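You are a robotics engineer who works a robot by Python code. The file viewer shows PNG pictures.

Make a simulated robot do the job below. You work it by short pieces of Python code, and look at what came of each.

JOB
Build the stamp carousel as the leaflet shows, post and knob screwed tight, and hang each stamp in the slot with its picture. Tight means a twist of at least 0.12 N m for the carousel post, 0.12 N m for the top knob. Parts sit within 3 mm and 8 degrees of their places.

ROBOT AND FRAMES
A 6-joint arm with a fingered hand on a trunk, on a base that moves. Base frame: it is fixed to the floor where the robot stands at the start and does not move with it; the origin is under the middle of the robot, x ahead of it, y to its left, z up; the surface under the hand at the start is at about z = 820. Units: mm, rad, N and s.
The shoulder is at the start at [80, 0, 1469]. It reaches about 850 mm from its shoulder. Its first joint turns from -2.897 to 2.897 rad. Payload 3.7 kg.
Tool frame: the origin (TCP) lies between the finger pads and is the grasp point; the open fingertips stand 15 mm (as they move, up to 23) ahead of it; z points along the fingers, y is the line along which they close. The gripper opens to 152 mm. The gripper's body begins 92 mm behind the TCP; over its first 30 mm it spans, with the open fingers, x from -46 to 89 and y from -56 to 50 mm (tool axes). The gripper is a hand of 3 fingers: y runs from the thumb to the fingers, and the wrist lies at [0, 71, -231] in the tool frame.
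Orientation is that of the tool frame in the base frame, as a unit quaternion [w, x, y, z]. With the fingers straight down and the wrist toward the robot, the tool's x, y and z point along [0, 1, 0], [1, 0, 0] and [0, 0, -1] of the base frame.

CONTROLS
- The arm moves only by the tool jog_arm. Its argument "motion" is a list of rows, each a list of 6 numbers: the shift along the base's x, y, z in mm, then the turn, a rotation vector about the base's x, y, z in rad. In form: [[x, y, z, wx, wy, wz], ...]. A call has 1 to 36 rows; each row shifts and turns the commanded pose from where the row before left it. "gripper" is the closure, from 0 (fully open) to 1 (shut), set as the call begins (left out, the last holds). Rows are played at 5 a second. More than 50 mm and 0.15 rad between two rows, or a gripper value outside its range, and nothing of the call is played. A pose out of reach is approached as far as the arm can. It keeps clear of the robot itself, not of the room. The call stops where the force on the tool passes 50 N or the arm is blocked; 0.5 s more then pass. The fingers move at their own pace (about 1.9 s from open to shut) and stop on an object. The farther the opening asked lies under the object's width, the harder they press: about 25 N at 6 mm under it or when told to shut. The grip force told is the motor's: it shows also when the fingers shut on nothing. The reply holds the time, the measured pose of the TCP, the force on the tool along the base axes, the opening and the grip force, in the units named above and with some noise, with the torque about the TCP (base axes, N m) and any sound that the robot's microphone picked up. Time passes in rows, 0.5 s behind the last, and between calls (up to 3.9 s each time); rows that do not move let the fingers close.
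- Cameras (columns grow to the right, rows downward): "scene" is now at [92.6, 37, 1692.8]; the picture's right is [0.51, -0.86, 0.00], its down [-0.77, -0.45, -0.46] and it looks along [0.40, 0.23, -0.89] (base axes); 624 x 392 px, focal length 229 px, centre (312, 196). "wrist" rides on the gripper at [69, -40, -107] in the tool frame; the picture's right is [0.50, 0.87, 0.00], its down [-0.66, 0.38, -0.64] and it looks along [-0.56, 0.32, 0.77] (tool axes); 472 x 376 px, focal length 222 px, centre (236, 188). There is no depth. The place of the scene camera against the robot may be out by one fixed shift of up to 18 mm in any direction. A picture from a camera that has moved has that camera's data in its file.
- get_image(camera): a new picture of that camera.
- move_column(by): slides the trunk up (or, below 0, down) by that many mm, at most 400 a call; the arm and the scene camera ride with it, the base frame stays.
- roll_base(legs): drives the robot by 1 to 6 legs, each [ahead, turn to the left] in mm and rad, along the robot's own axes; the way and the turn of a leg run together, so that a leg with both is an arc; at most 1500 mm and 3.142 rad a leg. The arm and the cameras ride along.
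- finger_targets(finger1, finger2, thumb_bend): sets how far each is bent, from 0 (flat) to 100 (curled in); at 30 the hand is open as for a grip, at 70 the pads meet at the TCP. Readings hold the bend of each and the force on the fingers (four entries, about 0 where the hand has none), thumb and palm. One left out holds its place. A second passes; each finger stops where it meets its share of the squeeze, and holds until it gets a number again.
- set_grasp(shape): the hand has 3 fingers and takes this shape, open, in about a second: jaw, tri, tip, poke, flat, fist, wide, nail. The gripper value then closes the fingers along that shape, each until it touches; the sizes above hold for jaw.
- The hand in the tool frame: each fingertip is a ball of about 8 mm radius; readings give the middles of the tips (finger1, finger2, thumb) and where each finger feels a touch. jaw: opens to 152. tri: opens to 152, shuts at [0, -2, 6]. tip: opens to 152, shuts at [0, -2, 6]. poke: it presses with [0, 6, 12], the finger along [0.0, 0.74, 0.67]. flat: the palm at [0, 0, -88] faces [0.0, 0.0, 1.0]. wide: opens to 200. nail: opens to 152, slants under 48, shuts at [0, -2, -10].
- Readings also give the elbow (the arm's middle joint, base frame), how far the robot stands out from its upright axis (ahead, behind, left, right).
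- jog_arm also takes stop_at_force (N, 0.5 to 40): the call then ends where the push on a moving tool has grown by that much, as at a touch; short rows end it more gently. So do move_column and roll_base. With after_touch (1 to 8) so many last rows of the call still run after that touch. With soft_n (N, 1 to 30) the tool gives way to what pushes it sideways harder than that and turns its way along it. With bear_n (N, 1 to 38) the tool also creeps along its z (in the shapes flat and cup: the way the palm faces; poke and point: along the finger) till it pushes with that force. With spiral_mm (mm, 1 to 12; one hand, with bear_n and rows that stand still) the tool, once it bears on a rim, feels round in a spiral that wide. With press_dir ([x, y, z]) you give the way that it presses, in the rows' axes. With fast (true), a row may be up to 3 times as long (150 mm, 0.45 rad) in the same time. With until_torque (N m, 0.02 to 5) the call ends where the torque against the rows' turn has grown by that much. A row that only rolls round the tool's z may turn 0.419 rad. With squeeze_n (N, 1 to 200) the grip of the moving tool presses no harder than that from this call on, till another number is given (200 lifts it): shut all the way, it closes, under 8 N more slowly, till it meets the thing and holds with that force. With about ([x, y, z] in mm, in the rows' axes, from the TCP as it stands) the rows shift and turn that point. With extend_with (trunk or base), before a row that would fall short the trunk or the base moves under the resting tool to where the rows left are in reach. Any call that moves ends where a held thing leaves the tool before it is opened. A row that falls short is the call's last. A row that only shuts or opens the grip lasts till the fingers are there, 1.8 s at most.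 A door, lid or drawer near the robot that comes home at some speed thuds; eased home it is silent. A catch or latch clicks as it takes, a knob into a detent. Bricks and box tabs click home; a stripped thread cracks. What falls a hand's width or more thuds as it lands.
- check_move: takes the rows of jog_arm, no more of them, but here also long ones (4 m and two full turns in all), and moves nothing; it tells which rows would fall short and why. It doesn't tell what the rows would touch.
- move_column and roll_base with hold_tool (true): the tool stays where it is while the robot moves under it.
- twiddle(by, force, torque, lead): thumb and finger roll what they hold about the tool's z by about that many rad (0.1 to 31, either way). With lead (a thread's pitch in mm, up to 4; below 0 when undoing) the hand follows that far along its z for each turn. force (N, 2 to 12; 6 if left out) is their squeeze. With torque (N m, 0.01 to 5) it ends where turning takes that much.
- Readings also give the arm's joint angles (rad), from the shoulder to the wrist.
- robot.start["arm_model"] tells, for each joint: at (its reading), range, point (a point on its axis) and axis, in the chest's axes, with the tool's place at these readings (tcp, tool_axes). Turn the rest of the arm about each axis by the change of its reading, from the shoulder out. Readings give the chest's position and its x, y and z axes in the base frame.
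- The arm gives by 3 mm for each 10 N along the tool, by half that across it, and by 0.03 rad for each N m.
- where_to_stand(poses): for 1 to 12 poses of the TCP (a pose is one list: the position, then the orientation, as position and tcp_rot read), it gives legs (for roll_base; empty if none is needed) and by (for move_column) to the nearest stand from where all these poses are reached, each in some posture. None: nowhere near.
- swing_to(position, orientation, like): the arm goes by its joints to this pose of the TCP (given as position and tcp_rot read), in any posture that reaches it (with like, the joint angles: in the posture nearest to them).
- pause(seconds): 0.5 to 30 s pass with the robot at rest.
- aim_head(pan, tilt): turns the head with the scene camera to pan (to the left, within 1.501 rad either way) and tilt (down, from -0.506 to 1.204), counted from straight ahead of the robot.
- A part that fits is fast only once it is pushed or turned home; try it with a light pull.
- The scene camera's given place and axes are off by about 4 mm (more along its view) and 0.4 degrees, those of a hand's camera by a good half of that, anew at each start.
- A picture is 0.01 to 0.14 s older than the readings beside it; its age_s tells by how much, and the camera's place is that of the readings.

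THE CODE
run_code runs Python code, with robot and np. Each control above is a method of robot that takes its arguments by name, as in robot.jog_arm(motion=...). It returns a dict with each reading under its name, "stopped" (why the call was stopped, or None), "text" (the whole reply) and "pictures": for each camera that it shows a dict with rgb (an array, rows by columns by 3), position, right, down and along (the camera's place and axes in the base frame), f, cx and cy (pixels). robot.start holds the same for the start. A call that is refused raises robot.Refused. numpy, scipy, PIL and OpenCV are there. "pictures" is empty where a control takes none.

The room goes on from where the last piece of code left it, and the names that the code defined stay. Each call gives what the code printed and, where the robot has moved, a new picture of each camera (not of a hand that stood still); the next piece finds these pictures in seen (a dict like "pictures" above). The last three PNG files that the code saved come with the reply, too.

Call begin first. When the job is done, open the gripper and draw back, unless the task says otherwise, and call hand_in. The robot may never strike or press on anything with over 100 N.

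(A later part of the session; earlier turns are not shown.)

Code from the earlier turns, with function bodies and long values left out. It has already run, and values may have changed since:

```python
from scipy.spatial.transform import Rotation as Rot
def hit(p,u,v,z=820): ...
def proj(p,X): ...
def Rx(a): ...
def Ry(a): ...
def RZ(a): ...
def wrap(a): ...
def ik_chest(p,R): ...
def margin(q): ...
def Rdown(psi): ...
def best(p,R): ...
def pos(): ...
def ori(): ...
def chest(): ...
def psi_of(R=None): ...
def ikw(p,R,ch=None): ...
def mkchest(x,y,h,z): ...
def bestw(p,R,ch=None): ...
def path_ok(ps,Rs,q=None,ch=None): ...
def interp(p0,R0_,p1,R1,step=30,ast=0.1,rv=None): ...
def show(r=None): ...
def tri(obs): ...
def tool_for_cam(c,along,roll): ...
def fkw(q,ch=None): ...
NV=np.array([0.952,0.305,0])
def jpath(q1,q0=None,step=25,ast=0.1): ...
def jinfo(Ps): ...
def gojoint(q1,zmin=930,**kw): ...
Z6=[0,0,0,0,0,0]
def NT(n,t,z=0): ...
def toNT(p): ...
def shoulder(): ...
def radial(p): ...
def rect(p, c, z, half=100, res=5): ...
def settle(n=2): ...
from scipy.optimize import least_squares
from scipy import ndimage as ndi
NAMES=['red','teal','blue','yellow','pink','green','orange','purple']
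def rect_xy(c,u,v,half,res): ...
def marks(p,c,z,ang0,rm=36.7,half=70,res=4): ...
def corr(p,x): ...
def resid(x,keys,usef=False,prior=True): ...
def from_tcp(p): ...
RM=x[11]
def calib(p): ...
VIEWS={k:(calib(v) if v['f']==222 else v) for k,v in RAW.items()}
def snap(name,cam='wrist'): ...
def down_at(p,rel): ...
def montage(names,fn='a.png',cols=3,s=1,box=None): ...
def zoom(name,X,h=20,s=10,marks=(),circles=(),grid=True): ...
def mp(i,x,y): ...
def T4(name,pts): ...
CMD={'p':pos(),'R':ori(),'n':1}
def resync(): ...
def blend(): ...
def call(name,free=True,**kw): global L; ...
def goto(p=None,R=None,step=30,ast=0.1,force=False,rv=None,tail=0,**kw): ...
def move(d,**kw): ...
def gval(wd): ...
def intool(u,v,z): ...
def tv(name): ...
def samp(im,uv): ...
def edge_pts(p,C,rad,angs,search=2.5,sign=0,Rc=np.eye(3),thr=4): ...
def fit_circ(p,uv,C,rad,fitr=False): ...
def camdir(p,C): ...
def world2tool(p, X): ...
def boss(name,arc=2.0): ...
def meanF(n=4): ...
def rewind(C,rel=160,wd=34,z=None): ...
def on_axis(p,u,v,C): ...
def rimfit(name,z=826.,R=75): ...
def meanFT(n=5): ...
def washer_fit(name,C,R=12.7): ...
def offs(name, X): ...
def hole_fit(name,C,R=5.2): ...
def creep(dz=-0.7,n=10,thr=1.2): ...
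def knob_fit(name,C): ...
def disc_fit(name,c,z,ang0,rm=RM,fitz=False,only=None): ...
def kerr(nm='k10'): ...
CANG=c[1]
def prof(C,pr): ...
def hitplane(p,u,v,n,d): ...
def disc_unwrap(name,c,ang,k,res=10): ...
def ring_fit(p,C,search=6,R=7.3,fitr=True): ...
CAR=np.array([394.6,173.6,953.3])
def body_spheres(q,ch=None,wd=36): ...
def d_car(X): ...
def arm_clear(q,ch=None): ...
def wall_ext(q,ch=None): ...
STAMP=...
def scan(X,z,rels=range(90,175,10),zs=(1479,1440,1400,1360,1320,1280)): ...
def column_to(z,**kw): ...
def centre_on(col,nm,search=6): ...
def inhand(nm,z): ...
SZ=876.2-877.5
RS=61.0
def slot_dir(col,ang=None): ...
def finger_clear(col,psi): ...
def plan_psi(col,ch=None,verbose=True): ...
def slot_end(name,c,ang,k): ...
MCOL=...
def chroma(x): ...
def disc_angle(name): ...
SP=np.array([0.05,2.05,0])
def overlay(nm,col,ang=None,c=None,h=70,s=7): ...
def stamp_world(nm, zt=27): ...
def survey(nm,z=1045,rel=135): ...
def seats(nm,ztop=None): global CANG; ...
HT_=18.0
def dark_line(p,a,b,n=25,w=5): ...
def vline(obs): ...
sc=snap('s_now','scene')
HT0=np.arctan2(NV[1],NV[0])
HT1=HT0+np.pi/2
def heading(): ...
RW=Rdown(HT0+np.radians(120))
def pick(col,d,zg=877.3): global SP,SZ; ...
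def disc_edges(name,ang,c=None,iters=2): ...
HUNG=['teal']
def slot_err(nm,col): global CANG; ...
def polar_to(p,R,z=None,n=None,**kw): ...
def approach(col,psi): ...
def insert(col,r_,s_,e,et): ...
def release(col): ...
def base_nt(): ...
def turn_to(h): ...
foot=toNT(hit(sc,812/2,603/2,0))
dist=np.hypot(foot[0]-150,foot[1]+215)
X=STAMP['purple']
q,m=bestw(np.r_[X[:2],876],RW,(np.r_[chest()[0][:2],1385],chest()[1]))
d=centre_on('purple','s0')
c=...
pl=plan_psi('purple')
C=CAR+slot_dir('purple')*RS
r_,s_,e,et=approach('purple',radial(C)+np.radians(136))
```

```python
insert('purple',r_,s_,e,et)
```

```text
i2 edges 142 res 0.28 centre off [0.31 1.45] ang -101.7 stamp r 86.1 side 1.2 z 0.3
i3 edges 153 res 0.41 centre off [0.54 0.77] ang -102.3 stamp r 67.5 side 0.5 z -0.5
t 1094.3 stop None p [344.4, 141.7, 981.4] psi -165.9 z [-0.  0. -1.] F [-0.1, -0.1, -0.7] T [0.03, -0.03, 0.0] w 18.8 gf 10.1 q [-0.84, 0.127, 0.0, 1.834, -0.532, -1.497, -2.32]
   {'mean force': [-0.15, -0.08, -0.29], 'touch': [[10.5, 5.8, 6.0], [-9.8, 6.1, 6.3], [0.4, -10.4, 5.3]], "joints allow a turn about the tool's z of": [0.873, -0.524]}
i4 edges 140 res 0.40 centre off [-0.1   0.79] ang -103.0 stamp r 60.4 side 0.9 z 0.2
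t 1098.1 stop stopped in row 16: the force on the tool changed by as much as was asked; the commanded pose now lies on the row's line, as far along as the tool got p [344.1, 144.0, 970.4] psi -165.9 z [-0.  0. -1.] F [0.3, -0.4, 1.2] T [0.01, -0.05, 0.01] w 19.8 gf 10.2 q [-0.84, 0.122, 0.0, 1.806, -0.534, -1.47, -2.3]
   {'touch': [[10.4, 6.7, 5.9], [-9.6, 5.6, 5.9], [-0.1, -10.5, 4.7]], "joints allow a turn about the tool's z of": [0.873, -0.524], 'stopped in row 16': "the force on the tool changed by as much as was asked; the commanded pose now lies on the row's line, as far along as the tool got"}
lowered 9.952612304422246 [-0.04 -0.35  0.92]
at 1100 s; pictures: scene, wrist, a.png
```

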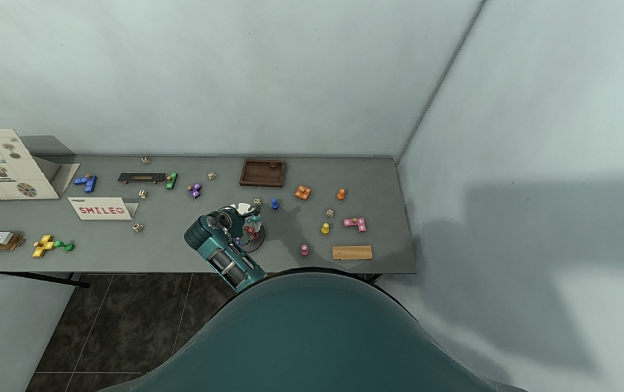

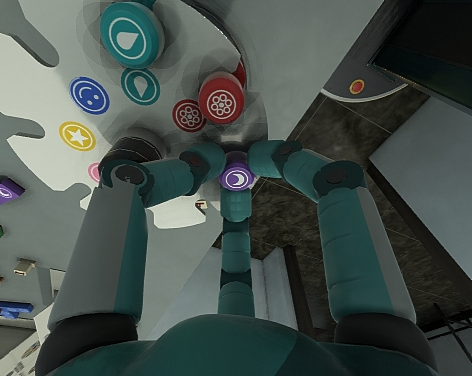

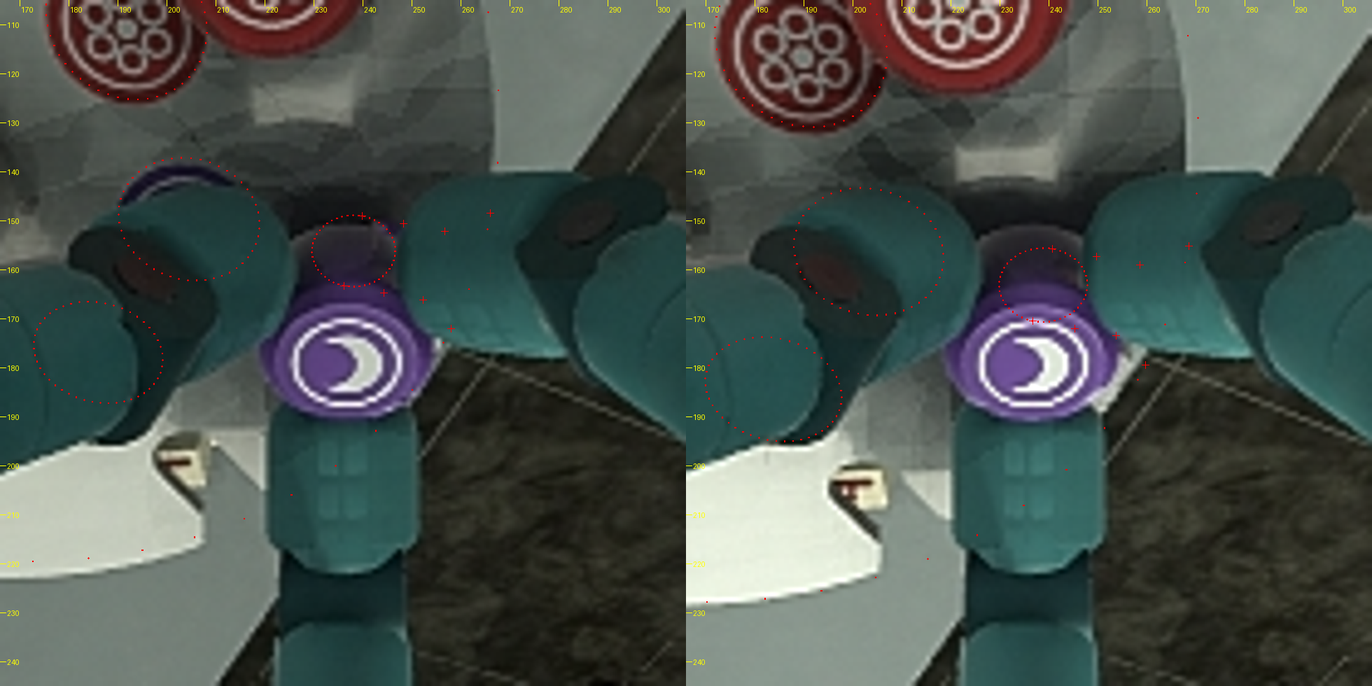

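```python
def disc6(nm):
    a,sc=disc_angle(nm);p=VIEWS[nm];o=marks(p,CAR,CAR[2],a,RM);ks=[k for k in o if 9.55<o[k][2]<10.3]
    Pm=np.array([[RM*np.cos(k*np.pi/4),RM*np.sin(k*np.pi/4),0] for k in ks]);U=np.array([o[k][0] for k in ks])
    def pose(x): return x[:3],Rot.from_rotvec([x[4],x[5],0]).as_matrix()@RZ(x[3])
    def res(x): c,R=pose(x);return np.r_[(proj(p,Pm@R.T+c)-U).ravel(),x[4:6]*2]
    f=least_squares(res,np.r_[CAR,a,0,0],loss='soft_l1',f_scale=0.15);c,R=pose(f.x)
    return c,R,f.x[3],len(ks),np.median(np.abs(f.fun))
def local_view(p,c,R):
    q=dict(p);q['position']=R.T@(p['position']-c)
    for k in('right','down','along'): q[k]=R.T@p[k]
    return q
def seats(nm,ztop=None):
    global CANG
    c,R,a,n,res=disc6(nm);CANG=a
    print('disc',c,'ang %.1f'%np.degrees(a),'tilt',np.degrees(R[:2,2]),n,round(res,2));q=local_view(VIEWS[nm],c,R);out={}
    for h in HUNG:
        e=slot_dir(h,0);et=np.array([-e[1],e[0],0]);x=ring_fit(q,e*RS+[0,0,HT_ if ztop is None else ztop],search=5,R=6.5);X=x[0]
        print('  ',h,'r %.1f side %.1f'%(X@e,X@et),[float(v) for v in x[1:]]);out[h]=(q,*proj(q,X),x)
    return out
move([0,0,0.8]);release('purple')
```

```text
t 1102.7 stop None p [345.0, 143.5, 974.1] psi -165.9 z [-0.  0. -1.] F [-0.7, -0.5, 0.0] T [-0.01, 0.01, 0.01] w 32.1 gf 0.0 q [-0.838, 0.124, 0.0, 1.812, -0.532, -1.475, -2.306]
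   {'mean force': [-0.13, -0.12, 0.02], "joints allow a turn about the tool's z of": [0.873, -0.524]}
disc [393.9  174.44 953.97] ang -104.0 tilt [-0.78 -3.52] 5 0.06
   teal r 60.6 side 0.0 [6.59, 0.05, 40.0, 153.0]
   red r 59.8 side 0.8 [6.65, 0.07, 40.0, 54.1]
   purple r 59.8 side -0.2 [6.53, 0.12, 40.0, 131.1]
at 1107 s; pictures: scene, wrist, b.png
```

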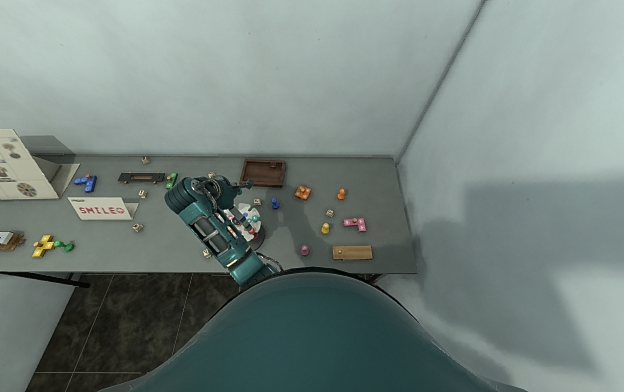

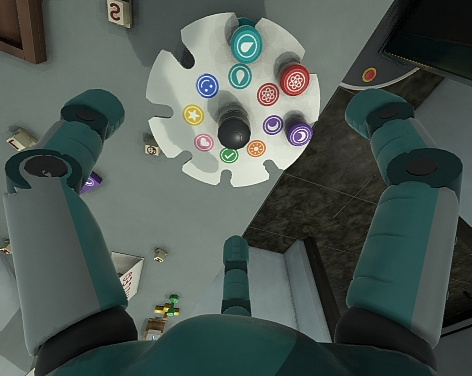

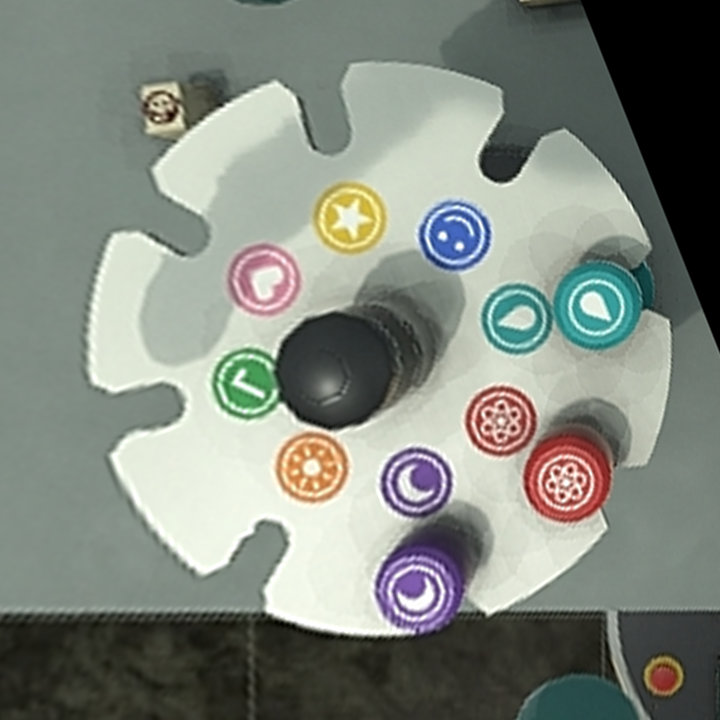

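```python
TILT=np.zeros(2)
def dpose(x): return np.array([x[0],x[1],x[5]]),Rot.from_rotvec([-x[4],x[3],0]).as_matrix()@RZ(x[2])
def disc_edges(name,ang,iters=3,tilt=None,tp=0.03,zp=0.8):
    p=VIEWS[name];tilt=TILT if tilt is None else tilt;x=np.r_[CAR[:2],ang,tilt,CAR[2]];s=np.arange(-3.2,3.21,0.1)
    t=np.linspace(0,2*np.pi,28,endpoint=False);M=[]
    for k in range(8):
        a=k*np.pi/4
        for tt in t: n=np.array([np.cos(tt),np.sin(tt)]);M.append((RM*np.array([np.cos(a),np.sin(a)])+9.9*n,n,k))
        for tt in a+np.radians(np.linspace(11,34,8)): n=np.array([np.cos(tt),np.sin(tt)]);M.append((79.5*n,-n,-1))
        er=np.array([np.cos(a),np.sin(a)]);et=np.array([-er[1],er[0]])
        if NAMES[k] not in HUNG:
            for r_ in(62,65,68,71):
                for sg in(1,-1): M.append((er*r_+et*6*sg,et*sg,-1))
    Pm=np.array([m[0] for m in M]);Nm=np.array([m[1] for m in M]);K=np.array([m[2] for m in M])
    for it in range(iters):
        c,R=dpose(x);Q=Pm[:,None]+s[None,:,None]*Nm[:,None];Q=np.concatenate([Q,np.zeros(Q.shape[:2]+(1,))],-1)@R.T+c
        uv=proj(p,Q);v=ndi.gaussian_filter1d(samp(p['rgb'],uv),3,axis=1,mode='nearest')
        g=np.gradient(v.min(2),axis=1)*10;g[:,:10]=0;g[:,-10:]=0;i=g.argmax(1);ar=np.arange(len(M))
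        wh=v[ar,np.minimum(i+12,len(s)-1)];dk=v[ar,np.maximum(i-8,0)]
        ok=(g[ar,i]>10)&(np.linalg.norm(chroma(wh),axis=1)<0.13)&(wh.mean(1)>60)&(uv.min((1,2))>1)&(uv[...,0].max(1)<470)&(uv[...,1].max(1)<374)
        cd=chroma(dk);nn=np.linalg.norm(cd,axis=1);mc=chroma(MCOL[np.maximum(K,0)]);mc/=np.linalg.norm(mc,axis=1,keepdims=True)
        ok&=np.where(K>=0,((cd*mc).sum(1)/(nn+1e-6)>0.8)&(nn>0.15),nn<0.13)
        D=Q[ar,i][ok]-p['position'];P_=Pm[ok];N_=Nm[ok]
        def res(x):
            c,R=dpose(x);o=R.T@(p['position']-c);d=D@R;X=(o+d*(-o[2]/d[:,2])[:,None])[:,:2]
            return np.r_[((X-P_)*N_).sum(1),(x[:2]-CAR[:2])*0.15,(x[3:5]-tilt)/tp*0.3,(x[5]-CAR[2])/zp*0.3]
        f=least_squares(res,x,loss='cauchy',f_scale=0.4);x=f.x
    return x,int(ok.sum()),round(float(np.median(np.abs(f.fun))),2)
for nm in('i0','i1','i2','i3','i4','v0'):
    x,n,res=disc_edges(nm,np.radians(-103));print(nm,dpose(x)[0]-CAR,np.degrees(x[2:5]),n,res)
TILT=x[3:5];CANG=x[2]
def slot_err(nm,col):
    global CANG,TILT,ZERR
    x,n,res=disc_edges(nm,CANG);c,R=dpose(x)
    if n<25 or res>0.5 or np.linalg.norm(c-CAR)>4.5: raise Exception(f'disc fit poor {c-CAR} {x} {n} {res}')
    CANG=x[2];TILT=0.5*TILT+0.5*x[3:5];e0=slot_dir(col,0);X=R.T@(stamp_world(nm,27+SZ+1.3)-c);e=slot_dir(col);et=np.array([-e[1],e[0],0]);ZERR=X[2]+2
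    r_,s_=X@e0,X@[-e0[1],e0[0],0]
    print(nm,'edges',n,'res %.2f'%res,'centre off',c-CAR,'ang/tilt',np.degrees(x[2:5]),'stamp r %.1f side %.1f z %.1f'%(r_,s_,ZERR))
    return r_,s_,e,et
def approach(col,psi):
    R=Rdown(psi);e=slot_dir(col)
    polar_to(np.r_[(CAR+e*108-R@SP)[:2],1066],R,step=25);settle();snap('i0');print(disc_angle('i0'),CANG)
    r=goto(np.r_[CMD['p'][:2],980+SZ-70*(TILT@e[:2])],step=12,tail=3,stop_at_force=4);show();snap('i1');print(disc_angle('i1'))
    montage([overlay('i1',col,h=110,s=4)],cols=1)
    return slot_err('i1',col)
def seats(nm):
    global CANG,TILT
    a,sc=disc_angle(nm);x,n,res=disc_edges(nm,a,tp=0.1,zp=2);c,R=dpose(x);CANG=x[2];TILT=x[3:5]
    print('disc',c,'ang/tilt',np.degrees(x[2:5]),n,res);q=local_view(VIEWS[nm],c,R);out={}
    for h in HUNG:
        e=slot_dir(h,0);et=np.array([-e[1],e[0],0]);y=ring_fit(q,e*RS+[0,0,HT_],search=5,R=6.5);X=y[0]
        print('  ',h,'r %.1f side %.1f'%(X@e,X@et),[float(v) for v in y[1:]]);out[h]=(q,*proj(q,X),y)
    return out
seats('v0')
def hover(col,rel,h):
    X=STAMP[col];call('jog_arm',motion=[Z6],gripper=gval(38))
    R=down_at(X,rel);ch=(np.r_[chest()[0][:2],h],chest()[1]);q,m=bestw(np.r_[X[:2],876],R,ch);print('at pick',q,m,arm_clear(q,ch));assert m>0.1 and arm_clear(q,ch)>20
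    polar_to(np.r_[X[:2],1045],R,step=25)
    column_to(h)
    r=goto(np.r_[X[:2],930],R,step=15,tail=3,stop_at_force=4);assert not r['stopped']
    d=centre_on(col,'s0',8);montage([zoom('s0',STAMP[col],30,10,[STAMP[col]])],'b.png',cols=1);return d
d=hover('orange',135,1385)
```

```text
i0 [2.05 2.28 0.67] [-101.69    0.37   -2.17] 294 0.2
i1 [0.81 0.69 1.55] [-101.7     0.22   -1.96] 161 0.17
i2 [0.39 1.09 1.33] [-101.81   -0.13   -2.03] 168 0.16
i3 [0.6  0.58 0.97] [-102.53   -0.05   -2.06] 182 0.19
i4 [-0.08  0.6   1.18] [-103.33   -0.02   -2.07] 173 0.18
v0 [-0.98  1.28 -0.8 ] [-103.79   -0.53   -2.23] 316 0.2
disc [393.62 174.89 952.48] ang/tilt [-103.8    -0.53   -2.26] 317 0.2
   teal r 61.3 side -0.5 [6.63, 0.05, 40.0, 154.4]
   red r 60.5 side 0.9 [6.63, 0.08, 40.0, 57.9]
   purple r 60.3 side 0.1 [6.55, 0.1, 40.0, 120.7]
at pick [ 0.14  0.66  0.    0.93 -0.57 -1.17 -2.14] 0.8404854355007729 215.00434005480935
orange (array([ 687.62, -138.73,  877.5 ]), np.float64(6.46), np.float64(0.08), 40, np.float64(85.0)) shift [-0.01 -0.83  0.  ]
at 1118 s; pictures: scene, wrist, b.png
```

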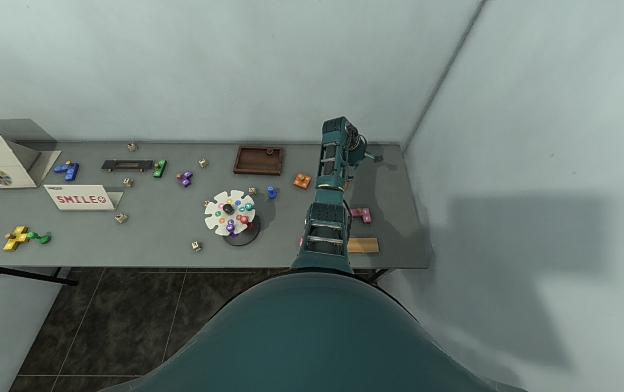

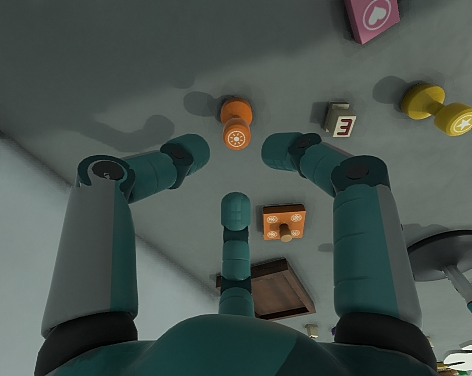

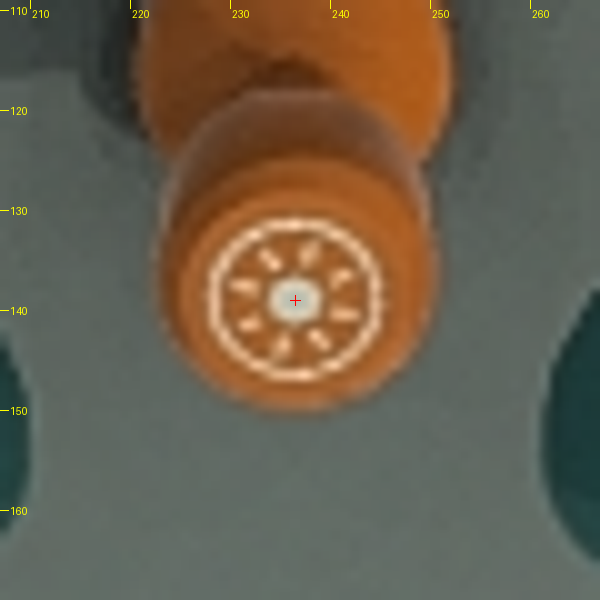

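```python
pick('orange',d)
goto(np.r_[CMD['p'][:2],975],step=15);column_to(1479);show()
print('here');pl=plan_psi('orange');print(pl)
```

```text
orange (array([ 686.79, -137.77,  877.5 ]), np.float64(6.49), np.float64(0.08), 40, np.float64(91.7)) shift [ 0.48 -0.06  0.  ]
orange (array([ 686.44, -138.87,  877.5 ]), np.float64(6.44), np.float64(0.07), 40, np.float64(92.5)) shift [-0.89 -1.13  0.  ]
orange (array([ 686.52, -139.5 ,  877.5 ]), np.float64(6.41), np.float64(0.07), 40, np.float64(94.5)) shift [-0.1  -0.38  0.  ]
t 1124.9 stop None p [686.9, -139.2, 876.8] psi 139.1 z [-0.   -0.01 -1.  ] F [0.0, -0.4, 0.9] T [-0.01, 0.0, 0.0] w 20.0 gf 10.1 q [0.14, 0.661, 0.0, 0.935, -0.581, -1.178, -2.14]
   {'mean force': [0.05, 0.01, 0.2], 'touch': [[9.0, 4.4, 6.5], [-8.8, 6.3, 6.0], [0.1, -10.2, 5.1]], "joints allow a turn about the tool's z of": [0.524, -0.698]}
SZ -0.6763118956969549 in hand (array([ 1.36, -0.57, -0.68]), np.float64(6.55), np.float64(0.08), 40, np.float64(81.5)) 20.0
t 1129.5 stop None p [687.1, -139.7, 1066.9] psi 139.2 z [-0.   -0.01 -1.  ] F [-0.2, -0.9, -0.2] T [0.02, -0.03, 0.0] w 18.8 gf 9.9 q [0.14, 0.686, 0.0, 1.257, -0.536, -1.473, -2.328]
   {'touch': [[9.5, 4.6, 6.1], [-9.1, 5.5, 5.9], [0.0, -11.3, 5.0]]}
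here
115:0.08/6 120:0.12/7 125:0.16/6 130:0.20/4 135:0.24/2 140:0.28/0 145:0.31/-1 150:0.34/-2 155:0.30/-2 160:0.21/-2 165:0.13/-1
(np.float64(6.810665315107057), 125, np.float64(3.271664543167402), np.float64(0.1621330630214115), np.float64(6.116515613305655))
at 1130 s; pictures: scene, wrist, a.png
```

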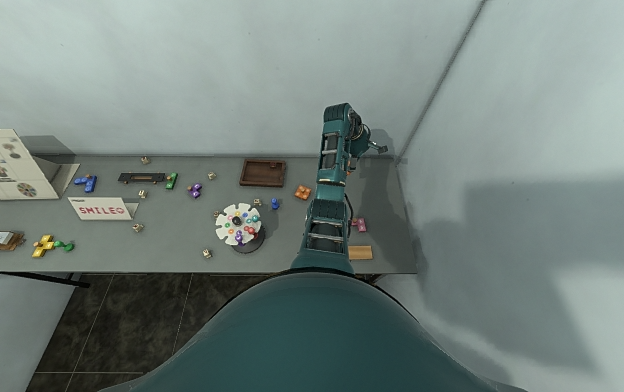

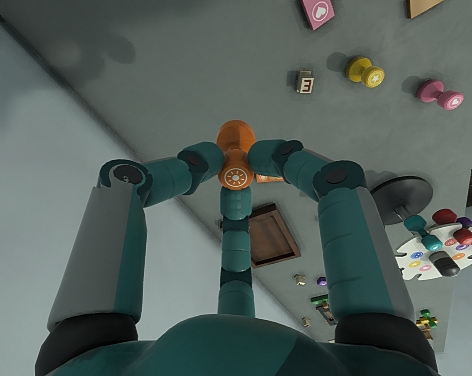

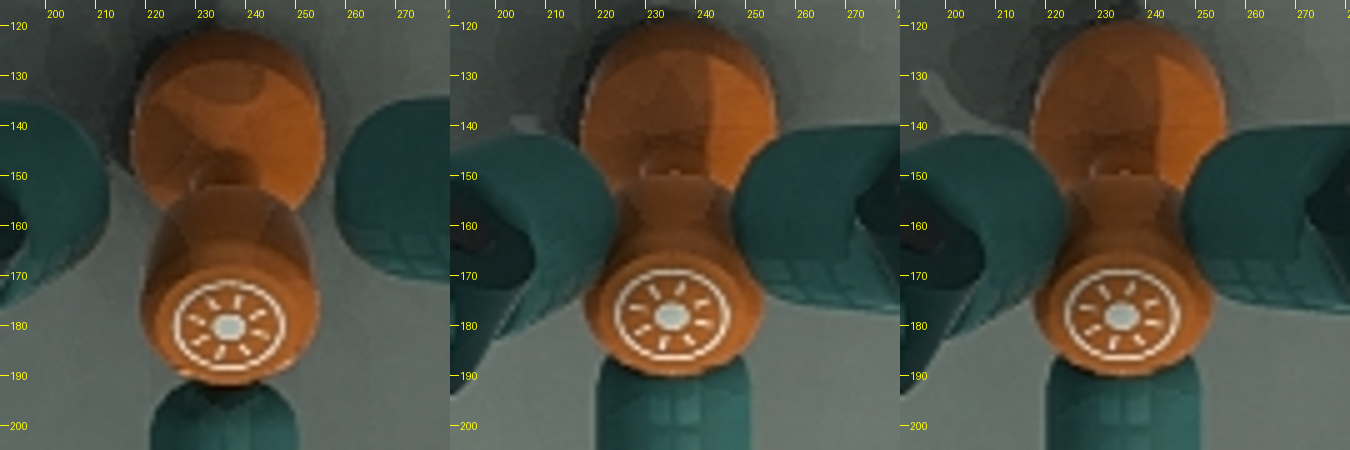

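```python
C=CAR+slot_dir('orange')*RS
r_,s_,e,et=approach('orange',radial(C)+np.radians(122))
```

```text
(np.float64(-1.8500490071139888), np.float64(2.63)) -1.8115960989890525
t 1141.7 stop None p [288.5, 199.4, 978.8] psi -175.5 z [ 0.  0. -1.] F [0.0, 0.3, -1.2] T [-0.01, 0.01, -0.05] w 19.9 gf 9.9 q [-1.052, 0.26, 0.0, 1.646, -0.67, -1.651, -1.991]
   {'mean force': [0.01, -0.21, -0.09], 'touch': [[10.1, 4.9, 6.1], [-9.1, 6.3, 6.1], [0.5, -12.0, 5.1]], "joints allow a turn about the tool's z of": [0.524, -0.873]}
(np.float64(-1.8325957145940457), np.float64(2.75))
i1 edges 126 res 0.10 centre off [0.51 0.23 0.87] ang/tilt [-103.96   -1.55   -1.78] stamp r 108.8 side 2.3 z 1.6
at 1142 s; pictures: scene, wrist, a.png
```

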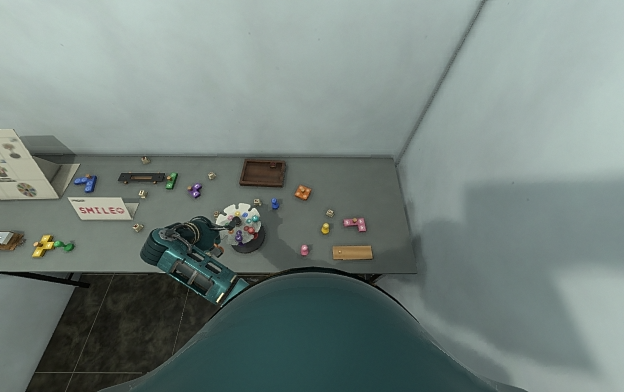

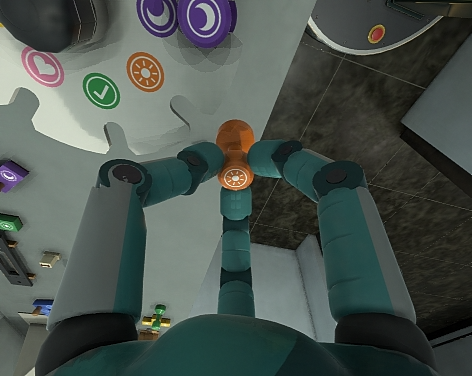

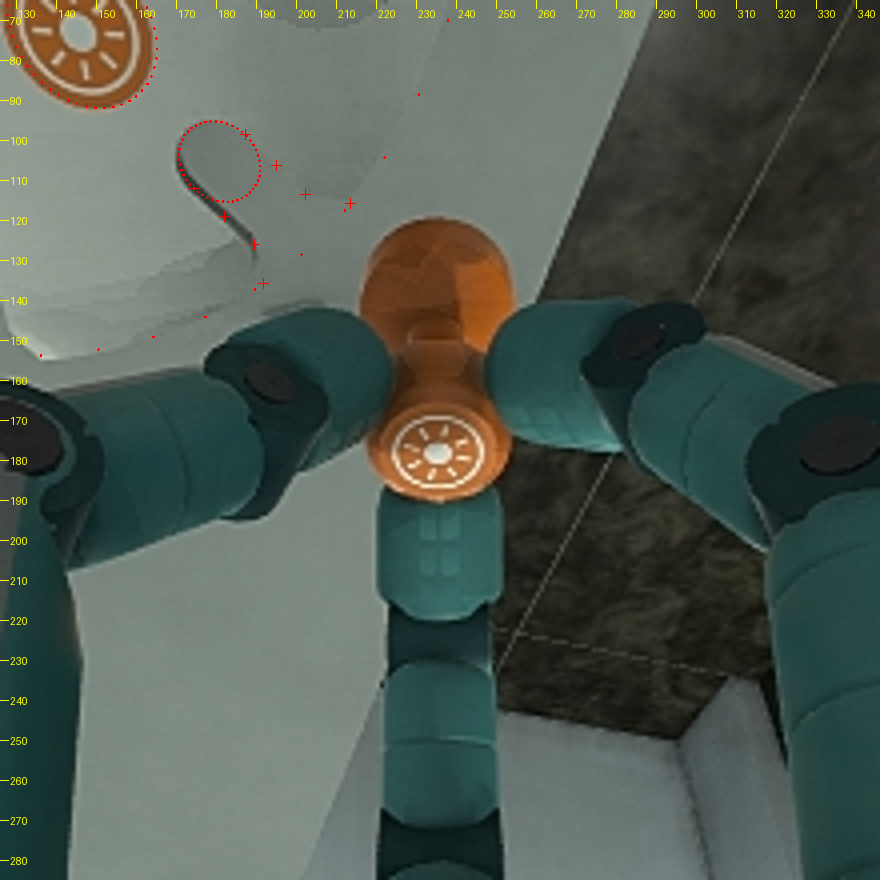

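```python
insert('orange',r_,s_,e,et)
```

```text
i2 edges 150 res 0.11 centre off [ 0.83 -0.03  1.87] ang/tilt [-103.86   -0.61   -1.45] stamp r 86.8 side -0.9 z -0.1
i3 edges 195 res 0.11 centre off [ 0.31 -0.07  1.24] ang/tilt [-105.02   -0.3    -2.05] stamp r 66.6 side 0.5 z -0.6
t 1148.4 stop None p [336.6, 190.8, 980.0] psi -175.5 z [ 0.  0. -1.] F [0.2, 0.7, 0.3] T [-0.01, 0.02, 0.02] w 19.4 gf 6.6 q [-0.927, 0.271, 0.0, 1.634, -0.632, -1.578, -2.086]
   {'mean force': [0.24, -0.2, -0.18], 'touch': [[10.2, 5.0, 6.3], [-9.2, 6.8, 5.7], [-0.2, -11.9, 5.0]], "joints allow a turn about the tool's z of": [0.698, -0.873]}
i4 edges 201 res 0.20 centre off [0.64 0.24 0.61] ang/tilt [-105.35   -0.65   -2.32] stamp r 59.8 side 1.0 z 0.6
t 1152.5 stop stopped in row 18: the force on the tool changed by as much as was asked; the commanded pose now lies on the row's line, as far along as the tool got p [336.1, 190.2, 971.3] psi -175.5 z [ 0.  0. -1.] F [0.1, 0.2, 1.0] T [-0.02, -0.01, 0.04] w 19.3 gf 7.9 q [-0.929, 0.265, 0.0, 1.606, -0.634, -1.552, -2.063]
   {'touch': [[9.6, 5.8, 5.9], [-9.3, 6.3, 6.5], [-0.6, -12.3, 5.2]], "joints allow a turn about the tool's z of": [0.873, -0.873], 'stopped in row 18': "the force on the tool changed by as much as was asked; the commanded pose now lies on the row's line, as far along as the tool got"}
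lowered 8.358377639560672 [-0.18  0.05  0.87]
at 1154 s; pictures: scene, wrist, a.png
```

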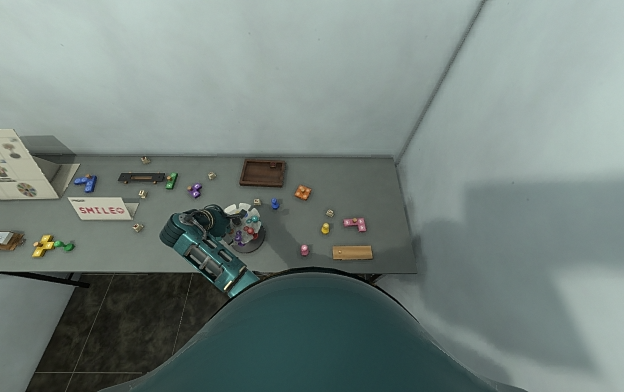

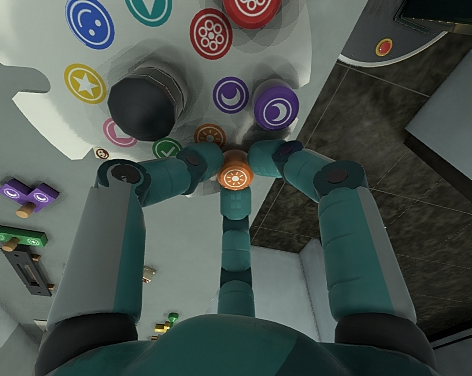

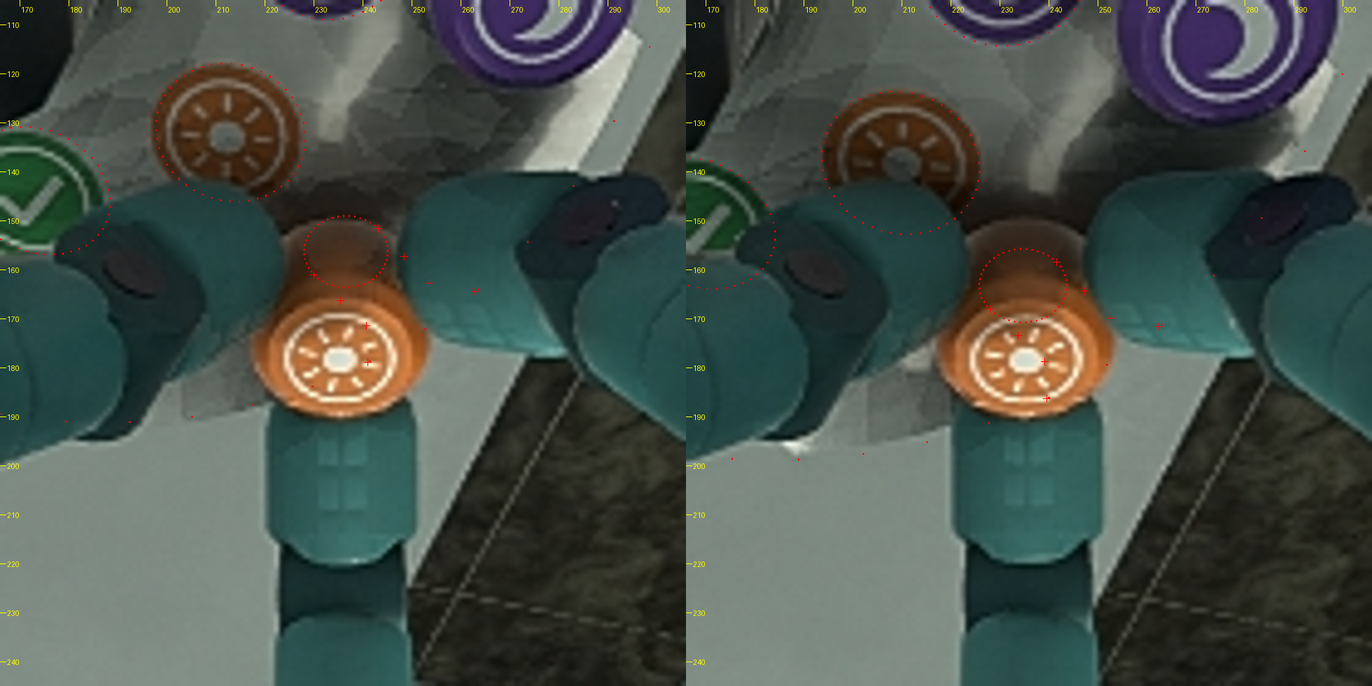

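```python
move([0,0,0.6]);release('orange')
```

```text
t 1157.1 stop None p [335.7, 191.8, 971.6] psi -175.5 z [ 0.  0. -1.] F [0.1, 0.0, 0.2] T [-0.02, -0.01, 0.03] w 30.4 gf 0.1 q [-0.929, 0.265, 0.0, 1.607, -0.634, -1.553, -2.065]
   {'mean force': [0.01, -0.23, 0.32], "joints allow a turn about the tool's z of": [0.873, -0.873]}
disc [394.4  174.09 952.78] ang/tilt [-105.65   -1.81   -1.74] 299 0.19
   teal r 61.3 side -0.4 [6.62, 0.05, 40.0, 151.2]
   red r 60.4 side 1.0 [6.61, 0.07, 40.0, 53.8]
   purple r 60.2 side 0.1 [6.63, 0.08, 40.0, 112.7]
   orange r 61.2 side 0.1 [6.6, 0.18, 38.0, 53.2]
at 1162 s; pictures: scene, wrist, b.png
```

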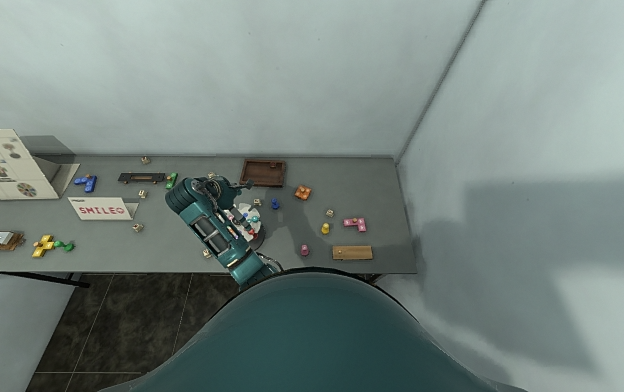

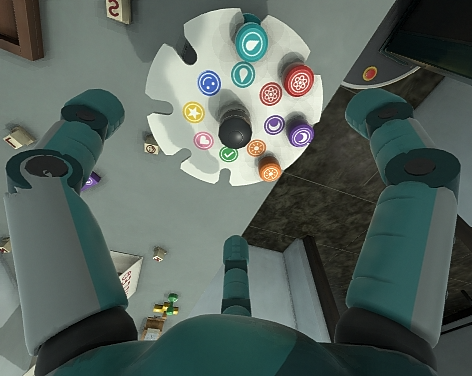

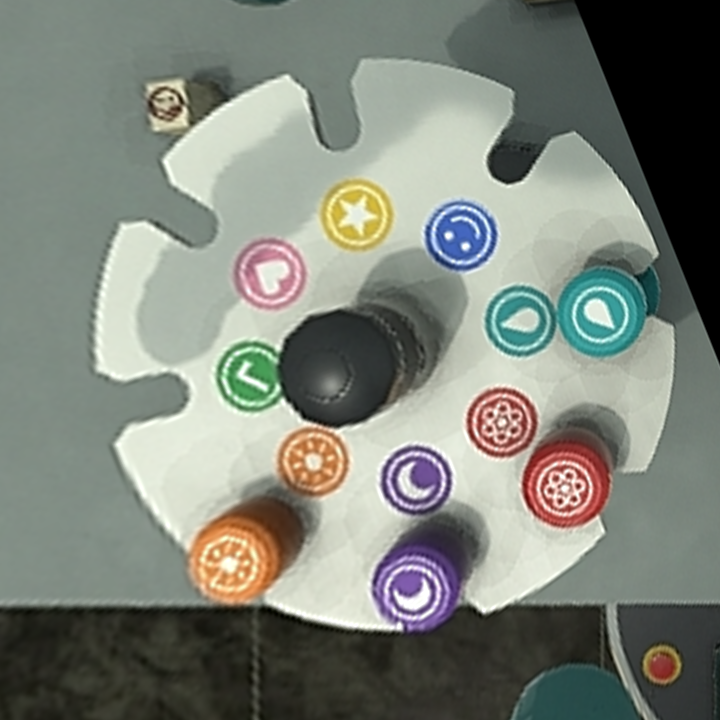

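```python
call('jog_arm',motion=[Z6],gripper=gval(38));move([0,0,12])
turn_to(HT1);print(base_nt(),heading())
g=VIEWS['green0'];c=ring_fit(g,hit(g,789/3,22/3,877.5),search=5,R=6.5);print(c,toNT(c[0]));STAMP['green']=c[0]
call('roll_base',legs=[[float(520-base_nt()[1]),0]]);print(base_nt(),heading());show()
d=hover('green',135,1440)
```

```text
[   1.73 -215.43 1477.8 ] 1.877051600279787
(array([133.56, 810.2 , 877.5 ]), np.float64(6.53), np.float64(0.09), 32, np.float64(112.3)) [374.26 730.57 877.5 ]
[   3.39  512.22 1477.6 ] 1.8765447049359496
t 1181.5 stop None p [176.3, 865.8, 1055.3] psi -170.8 z [-0.01 -0.   -1.  ] F [0.3, -0.6, -0.3] T [0.02, -0.01, 0.02] w 39.7 gf 0.0 q [1.082, 0.401, 0.0, 1.723, -0.387, -1.538, -2.613]
at pick [ 1.05  0.15  0.    1.55 -0.57 -1.28 -2.17] 0.7243152307594931 493.25784119125785
green (array([133.93, 810.09, 877.5 ]), np.float64(6.45), np.float64(0.07), 40, np.float64(101.8)) shift [ 0.59 -0.9   0.  ]
at 1188 s; pictures: scene, wrist, b.png
```

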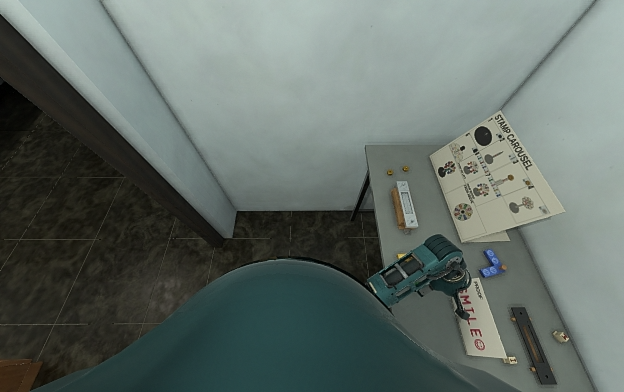

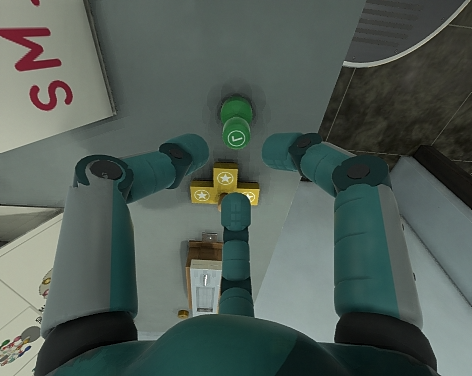

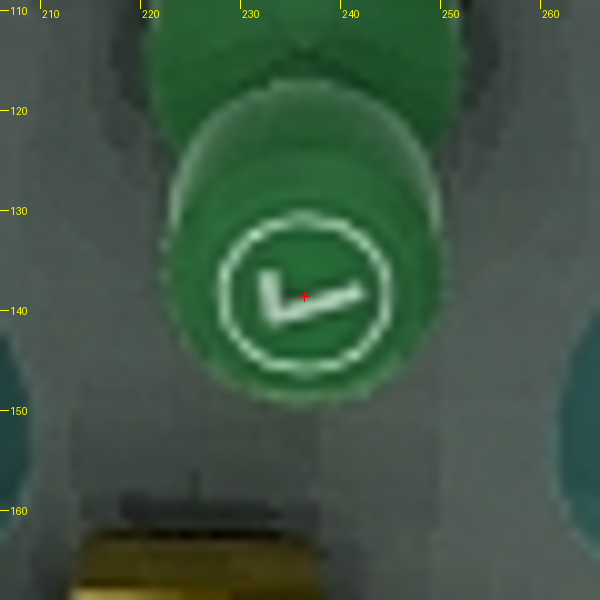

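```python
pick('green',d)
goto(np.r_[CMD['p'][:2],1030],step=15);column_to(1479);show()
H0=list(HUNG)
for col in('green','pink','yellow','blue'):
    print(col)
    for t_ in(250,100,-50,-200):
        c=NT(3,t_);print('  base t',t_,end=' ');plan_psi(col,mkchest(c[0],c[1],HT1,1479))
    HUNG.append(col)
HUNG[:]=H0
```

```text
green (array([134.13, 810.32, 877.5 ]), np.float64(6.49), np.float64(0.09), 40, np.float64(96.7)) shift [0.12 0.66 0.  ]
green (array([133.5 , 810.48, 877.5 ]), np.float64(6.5), np.float64(0.06), 40, np.float64(117.0)) shift [-0.09  0.01  0.  ]
t 1194.2 stop None p [135.2, 810.9, 876.8] psi 173.9 z [ 0.  0. -1.] F [0.2, 0.8, -0.2] T [-0.02, -0.01, 0.05] w 20.2 gf 10.0 q [1.058, 0.152, 0.0, 1.545, -0.567, -1.276, -2.166]
   {'mean force': [-0.03, 0.1, 0.0], 'touch': [[10.9, 4.3, 6.4], [-10.3, 5.9, 5.5], [0.1, -11.4, 5.8]], "joints allow a turn about the tool's z of": [1.396, -0.698]}
SZ -0.1956020875866642 in hand (array([ 0.33,  0.06, -0.2 ]), np.float64(6.62), np.float64(0.07), 40, np.float64(111.7)) 20.2
t 1199.0 stop None p [136.3, 810.2, 1065.9] psi 173.9 z [ 0.  0. -1.] F [0.5, 0.9, 0.9] T [-0.02, 0.01, -0.03] w 20.6 gf 10.2 q [1.061, 0.278, 0.0, 1.984, -0.548, -1.758, -2.464]
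   {'touch': [[10.4, 4.4, 5.5], [-10.5, 6.6, 5.2], [0.2, -10.5, 5.2]]}
green
  base t 250 105:0.07/11 110:0.11/9 115:0.16/7 120:0.20/6 125:0.24/5 130:0.27/4 135:0.31/5 140:0.35/6 145:0.38/7 150:0.41/7 155:0.32/5 160:0.23/3 165:0.14/1
  base t 100 115:0.08/4 120:0.13/5 125:0.17/7 130:0.21/8 135:0.24/5 140:0.28/3 145:0.31/1 150:0.34/-0 155:0.30/-1 160:0.22/-2 165:0.13/-2
  base t -50 110:0.06/7 115:0.10/5 120:0.15/3 125:0.19/1 130:0.23/-0 135:0.26/-1 140:0.30/-2 145:0.33/-2 150:0.36/-2 155:0.30/-1 160:0.22/0 165:0.13/2
  base t -200 95:0.06/6 100:0.10/4 105:0.15/2 110:0.19/0 115:0.23/-1 120:0.27/-2 125:0.31/-2 130:0.35/-2 135:0.38/-1 140:0.42/-0 145:0.45/1 150:0.41/3 155:0.32/5 160:0.23/8 165:0.14/10
pink
  base t 250 85:0.10/4 90:0.13/5 95:0.16/6 100:0.20/7 105:0.24/6 110:0.28/4 115:0.32/2 120:0.36/0 125:0.39/-1 130:0.43/-2 135:0.47/-2 140:0.50/-2 145:0.52/-1 150:0.43/-0 155:0.34/1 160:0.25/3 165:0.15/5 170:0.06/7
  base t 100 95:0.07/3 100:0.11/2 105:0.15/-0 110:0.19/-1 115:0.23/-2 120:0.27/-2 125:0.31/-2 130:0.35/-1 135:0.39/0 140:0.42/2 145:0.45/4 150:0.40/6 155:0.32/8 160:0.23/10 165:0.14/9
  base t -50 90:0.05/-1 95:0.09/-2 100:0.14/-2 105:0.18/-2 110:0.22/-1 115:0.26/-0 120:0.30/1 125:0.34/3 130:0.37/5 135:0.41/7 140:0.44/10 145:0.47/10 150:0.40/8 155:0.32/7 160:0.23/5 165:0.14/4
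  base t -200 100:0.27/0 105:0.31/2 110:0.35/4 115:0.39/6 120:0.43/8 125:0.47/11 130:0.51/9 135:0.54/7 140:0.57/6 145:0.52/5 150:0.43/4 155:0.34/4 160:0.24/5 165:0.15/7 170:0.05/7
yellow
  base t 250 140:0.40/9 145:0.50/7 150:0.47/6 155:0.37/5 160:0.27/4 165:0.17/4 170:0.07/5
  base t 100 95:0.22/1 100:0.26/2 105:0.30/4 110:0.34/6 115:0.38/9 120:0.42/11 125:0.46/9 130:0.50/7 135:0.53/6 140:0.56/5 145:0.51/4 150:0.42/4 155:0.33/5 160:0.24/7 165:0.15/7 170:0.05/5
  base t -50 85:0.10/3 90:0.14/5 95:0.18/7 100:0.22/10 105:0.26/10 110:0.31/8 115:0.35/7 120:0.39/5 125:0.43/4 130:0.47/4 135:0.50/5 140:0.54/6 145:0.50/8 150:0.41/6 155:0.33/4 160:0.23/2 165:0.14/0
  base t -200 110:0.38/4 115:0.42/4 120:0.46/5 125:0.50/7 130:0.53/7 135:0.57/5 140:0.60/3 145:0.52/1 150:0.42/-0 155:0.33/-1 160:0.24/-2 165:0.14/-2
blue
  base t 250 
  base t 100 100:0.27/5 105:0.31/4 110:0.35/4 115:0.39/5 120:0.43/7 125:0.47/7 130:0.51/5 135:0.54/3 140:0.58/1 145:0.49/-0 150:0.40/-1 155:0.31/-2 160:0.22/-2 165:0.13/-2
  base t -50 85:0.08/4 90:0.12/4 95:0.16/5 100:0.20/6 105:0.24/7 110:0.29/6 115:0.33/4 120:0.37/2 125:0.41/1 130:0.45/-1 135:0.49/-2 140:0.52/-2 145:0.44/-2 150:0.35/-2 155:0.27/-2 160:0.18/-2 165:0.09/-1
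  base t -200 80:0.08/5 85:0.12/7 90:0.16/7 95:0.20/5 100:0.24/3 105:0.28/1 110:0.32/-0 115:0.36/-1 120:0.41/-2 125:0.45/-2 130:0.48/-2 135:0.52/-2 140:0.51/-2 145:0.43/-2 150:0.34/-1 155:0.25/1 160:0.16/2 165:0.07/4
at 1199 s; pictures: scene, wrist, a.png
```

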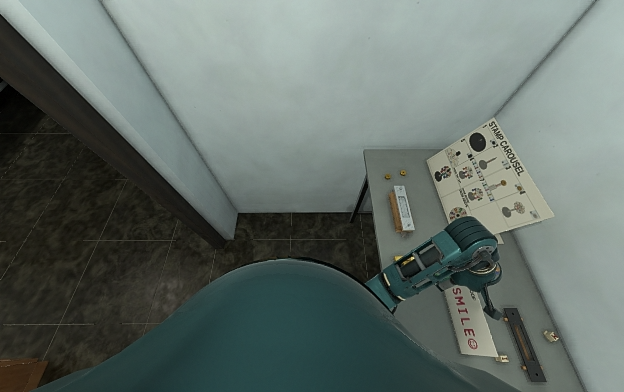

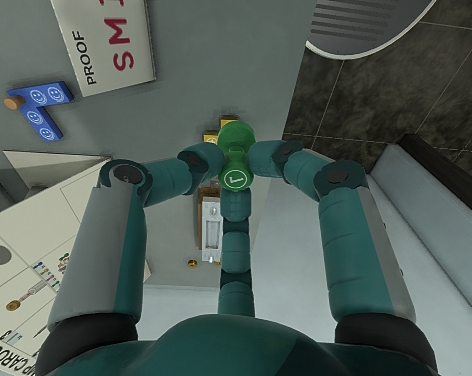

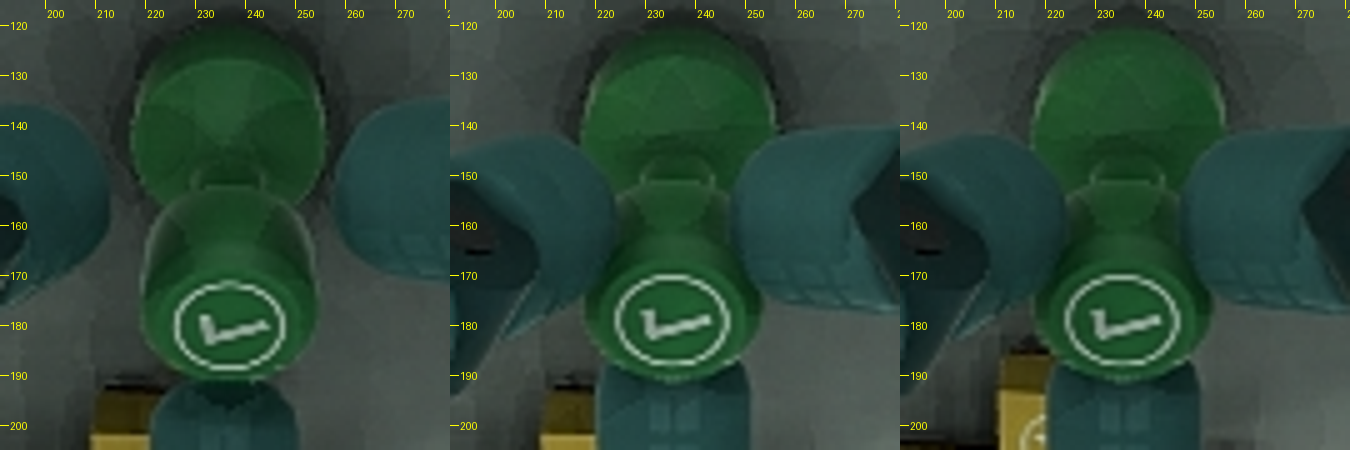

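```python
call('roll_base',legs=[[float(250-base_nt()[1]),0]]);print(base_nt(),heading());call('aim_head',pan=-1.5,tilt=1.0)
pl=plan_psi('green');print(pl)
C=CAR+slot_dir('green')*RS
r_,s_,e,et=approach('green',radial(C)+np.radians(145))
```

```text
[   2.82  245.36 1475.1 ] 1.8776839656051079
105:0.06/10 110:0.10/9 115:0.14/7 120:0.18/6 125:0.22/5 130:0.26/4 135:0.30/5 140:0.33/6 145:0.36/7 150:0.39/7 155:0.31/4 160:0.23/2 165:0.14/1
(7.5, 150, np.float64(2.4379668089180346), np.float64(0.39225268923201906), np.float64(6.517492759813912))
(np.float64(-1.8675022996339328), np.float64(3.6)) -1.8439048644654707
t 1213.0 stop None p [342.0, 269.0, 980.7] psi 134.8 z [ 0.  0. -1.] F [0.3, -0.1, 0.0] T [-0.02, 0.02, 0.0] w 20.2 gf 9.6 q [1.855, 0.284, 0.0, 1.627, -0.492, -1.408, -2.375]
   {'mean force': [-0.07, 0.34, -0.04], 'touch': [[9.8, 5.2, 4.9], [-10.2, 6.6, 5.3], [0.0, -10.5, 4.4]], "joints allow a turn about the tool's z of": [1.047, -0.524]}
(np.float64(-1.902408884673819), np.float64(2.54))
i1 edges 141 res 0.10 centre off [ 1.59 -0.55  0.41] ang/tilt [-105.67   -2.17   -0.79] stamp r 109.3 side 0.9 z 1.5
at 1213 s; pictures: scene, wrist, a.png
```

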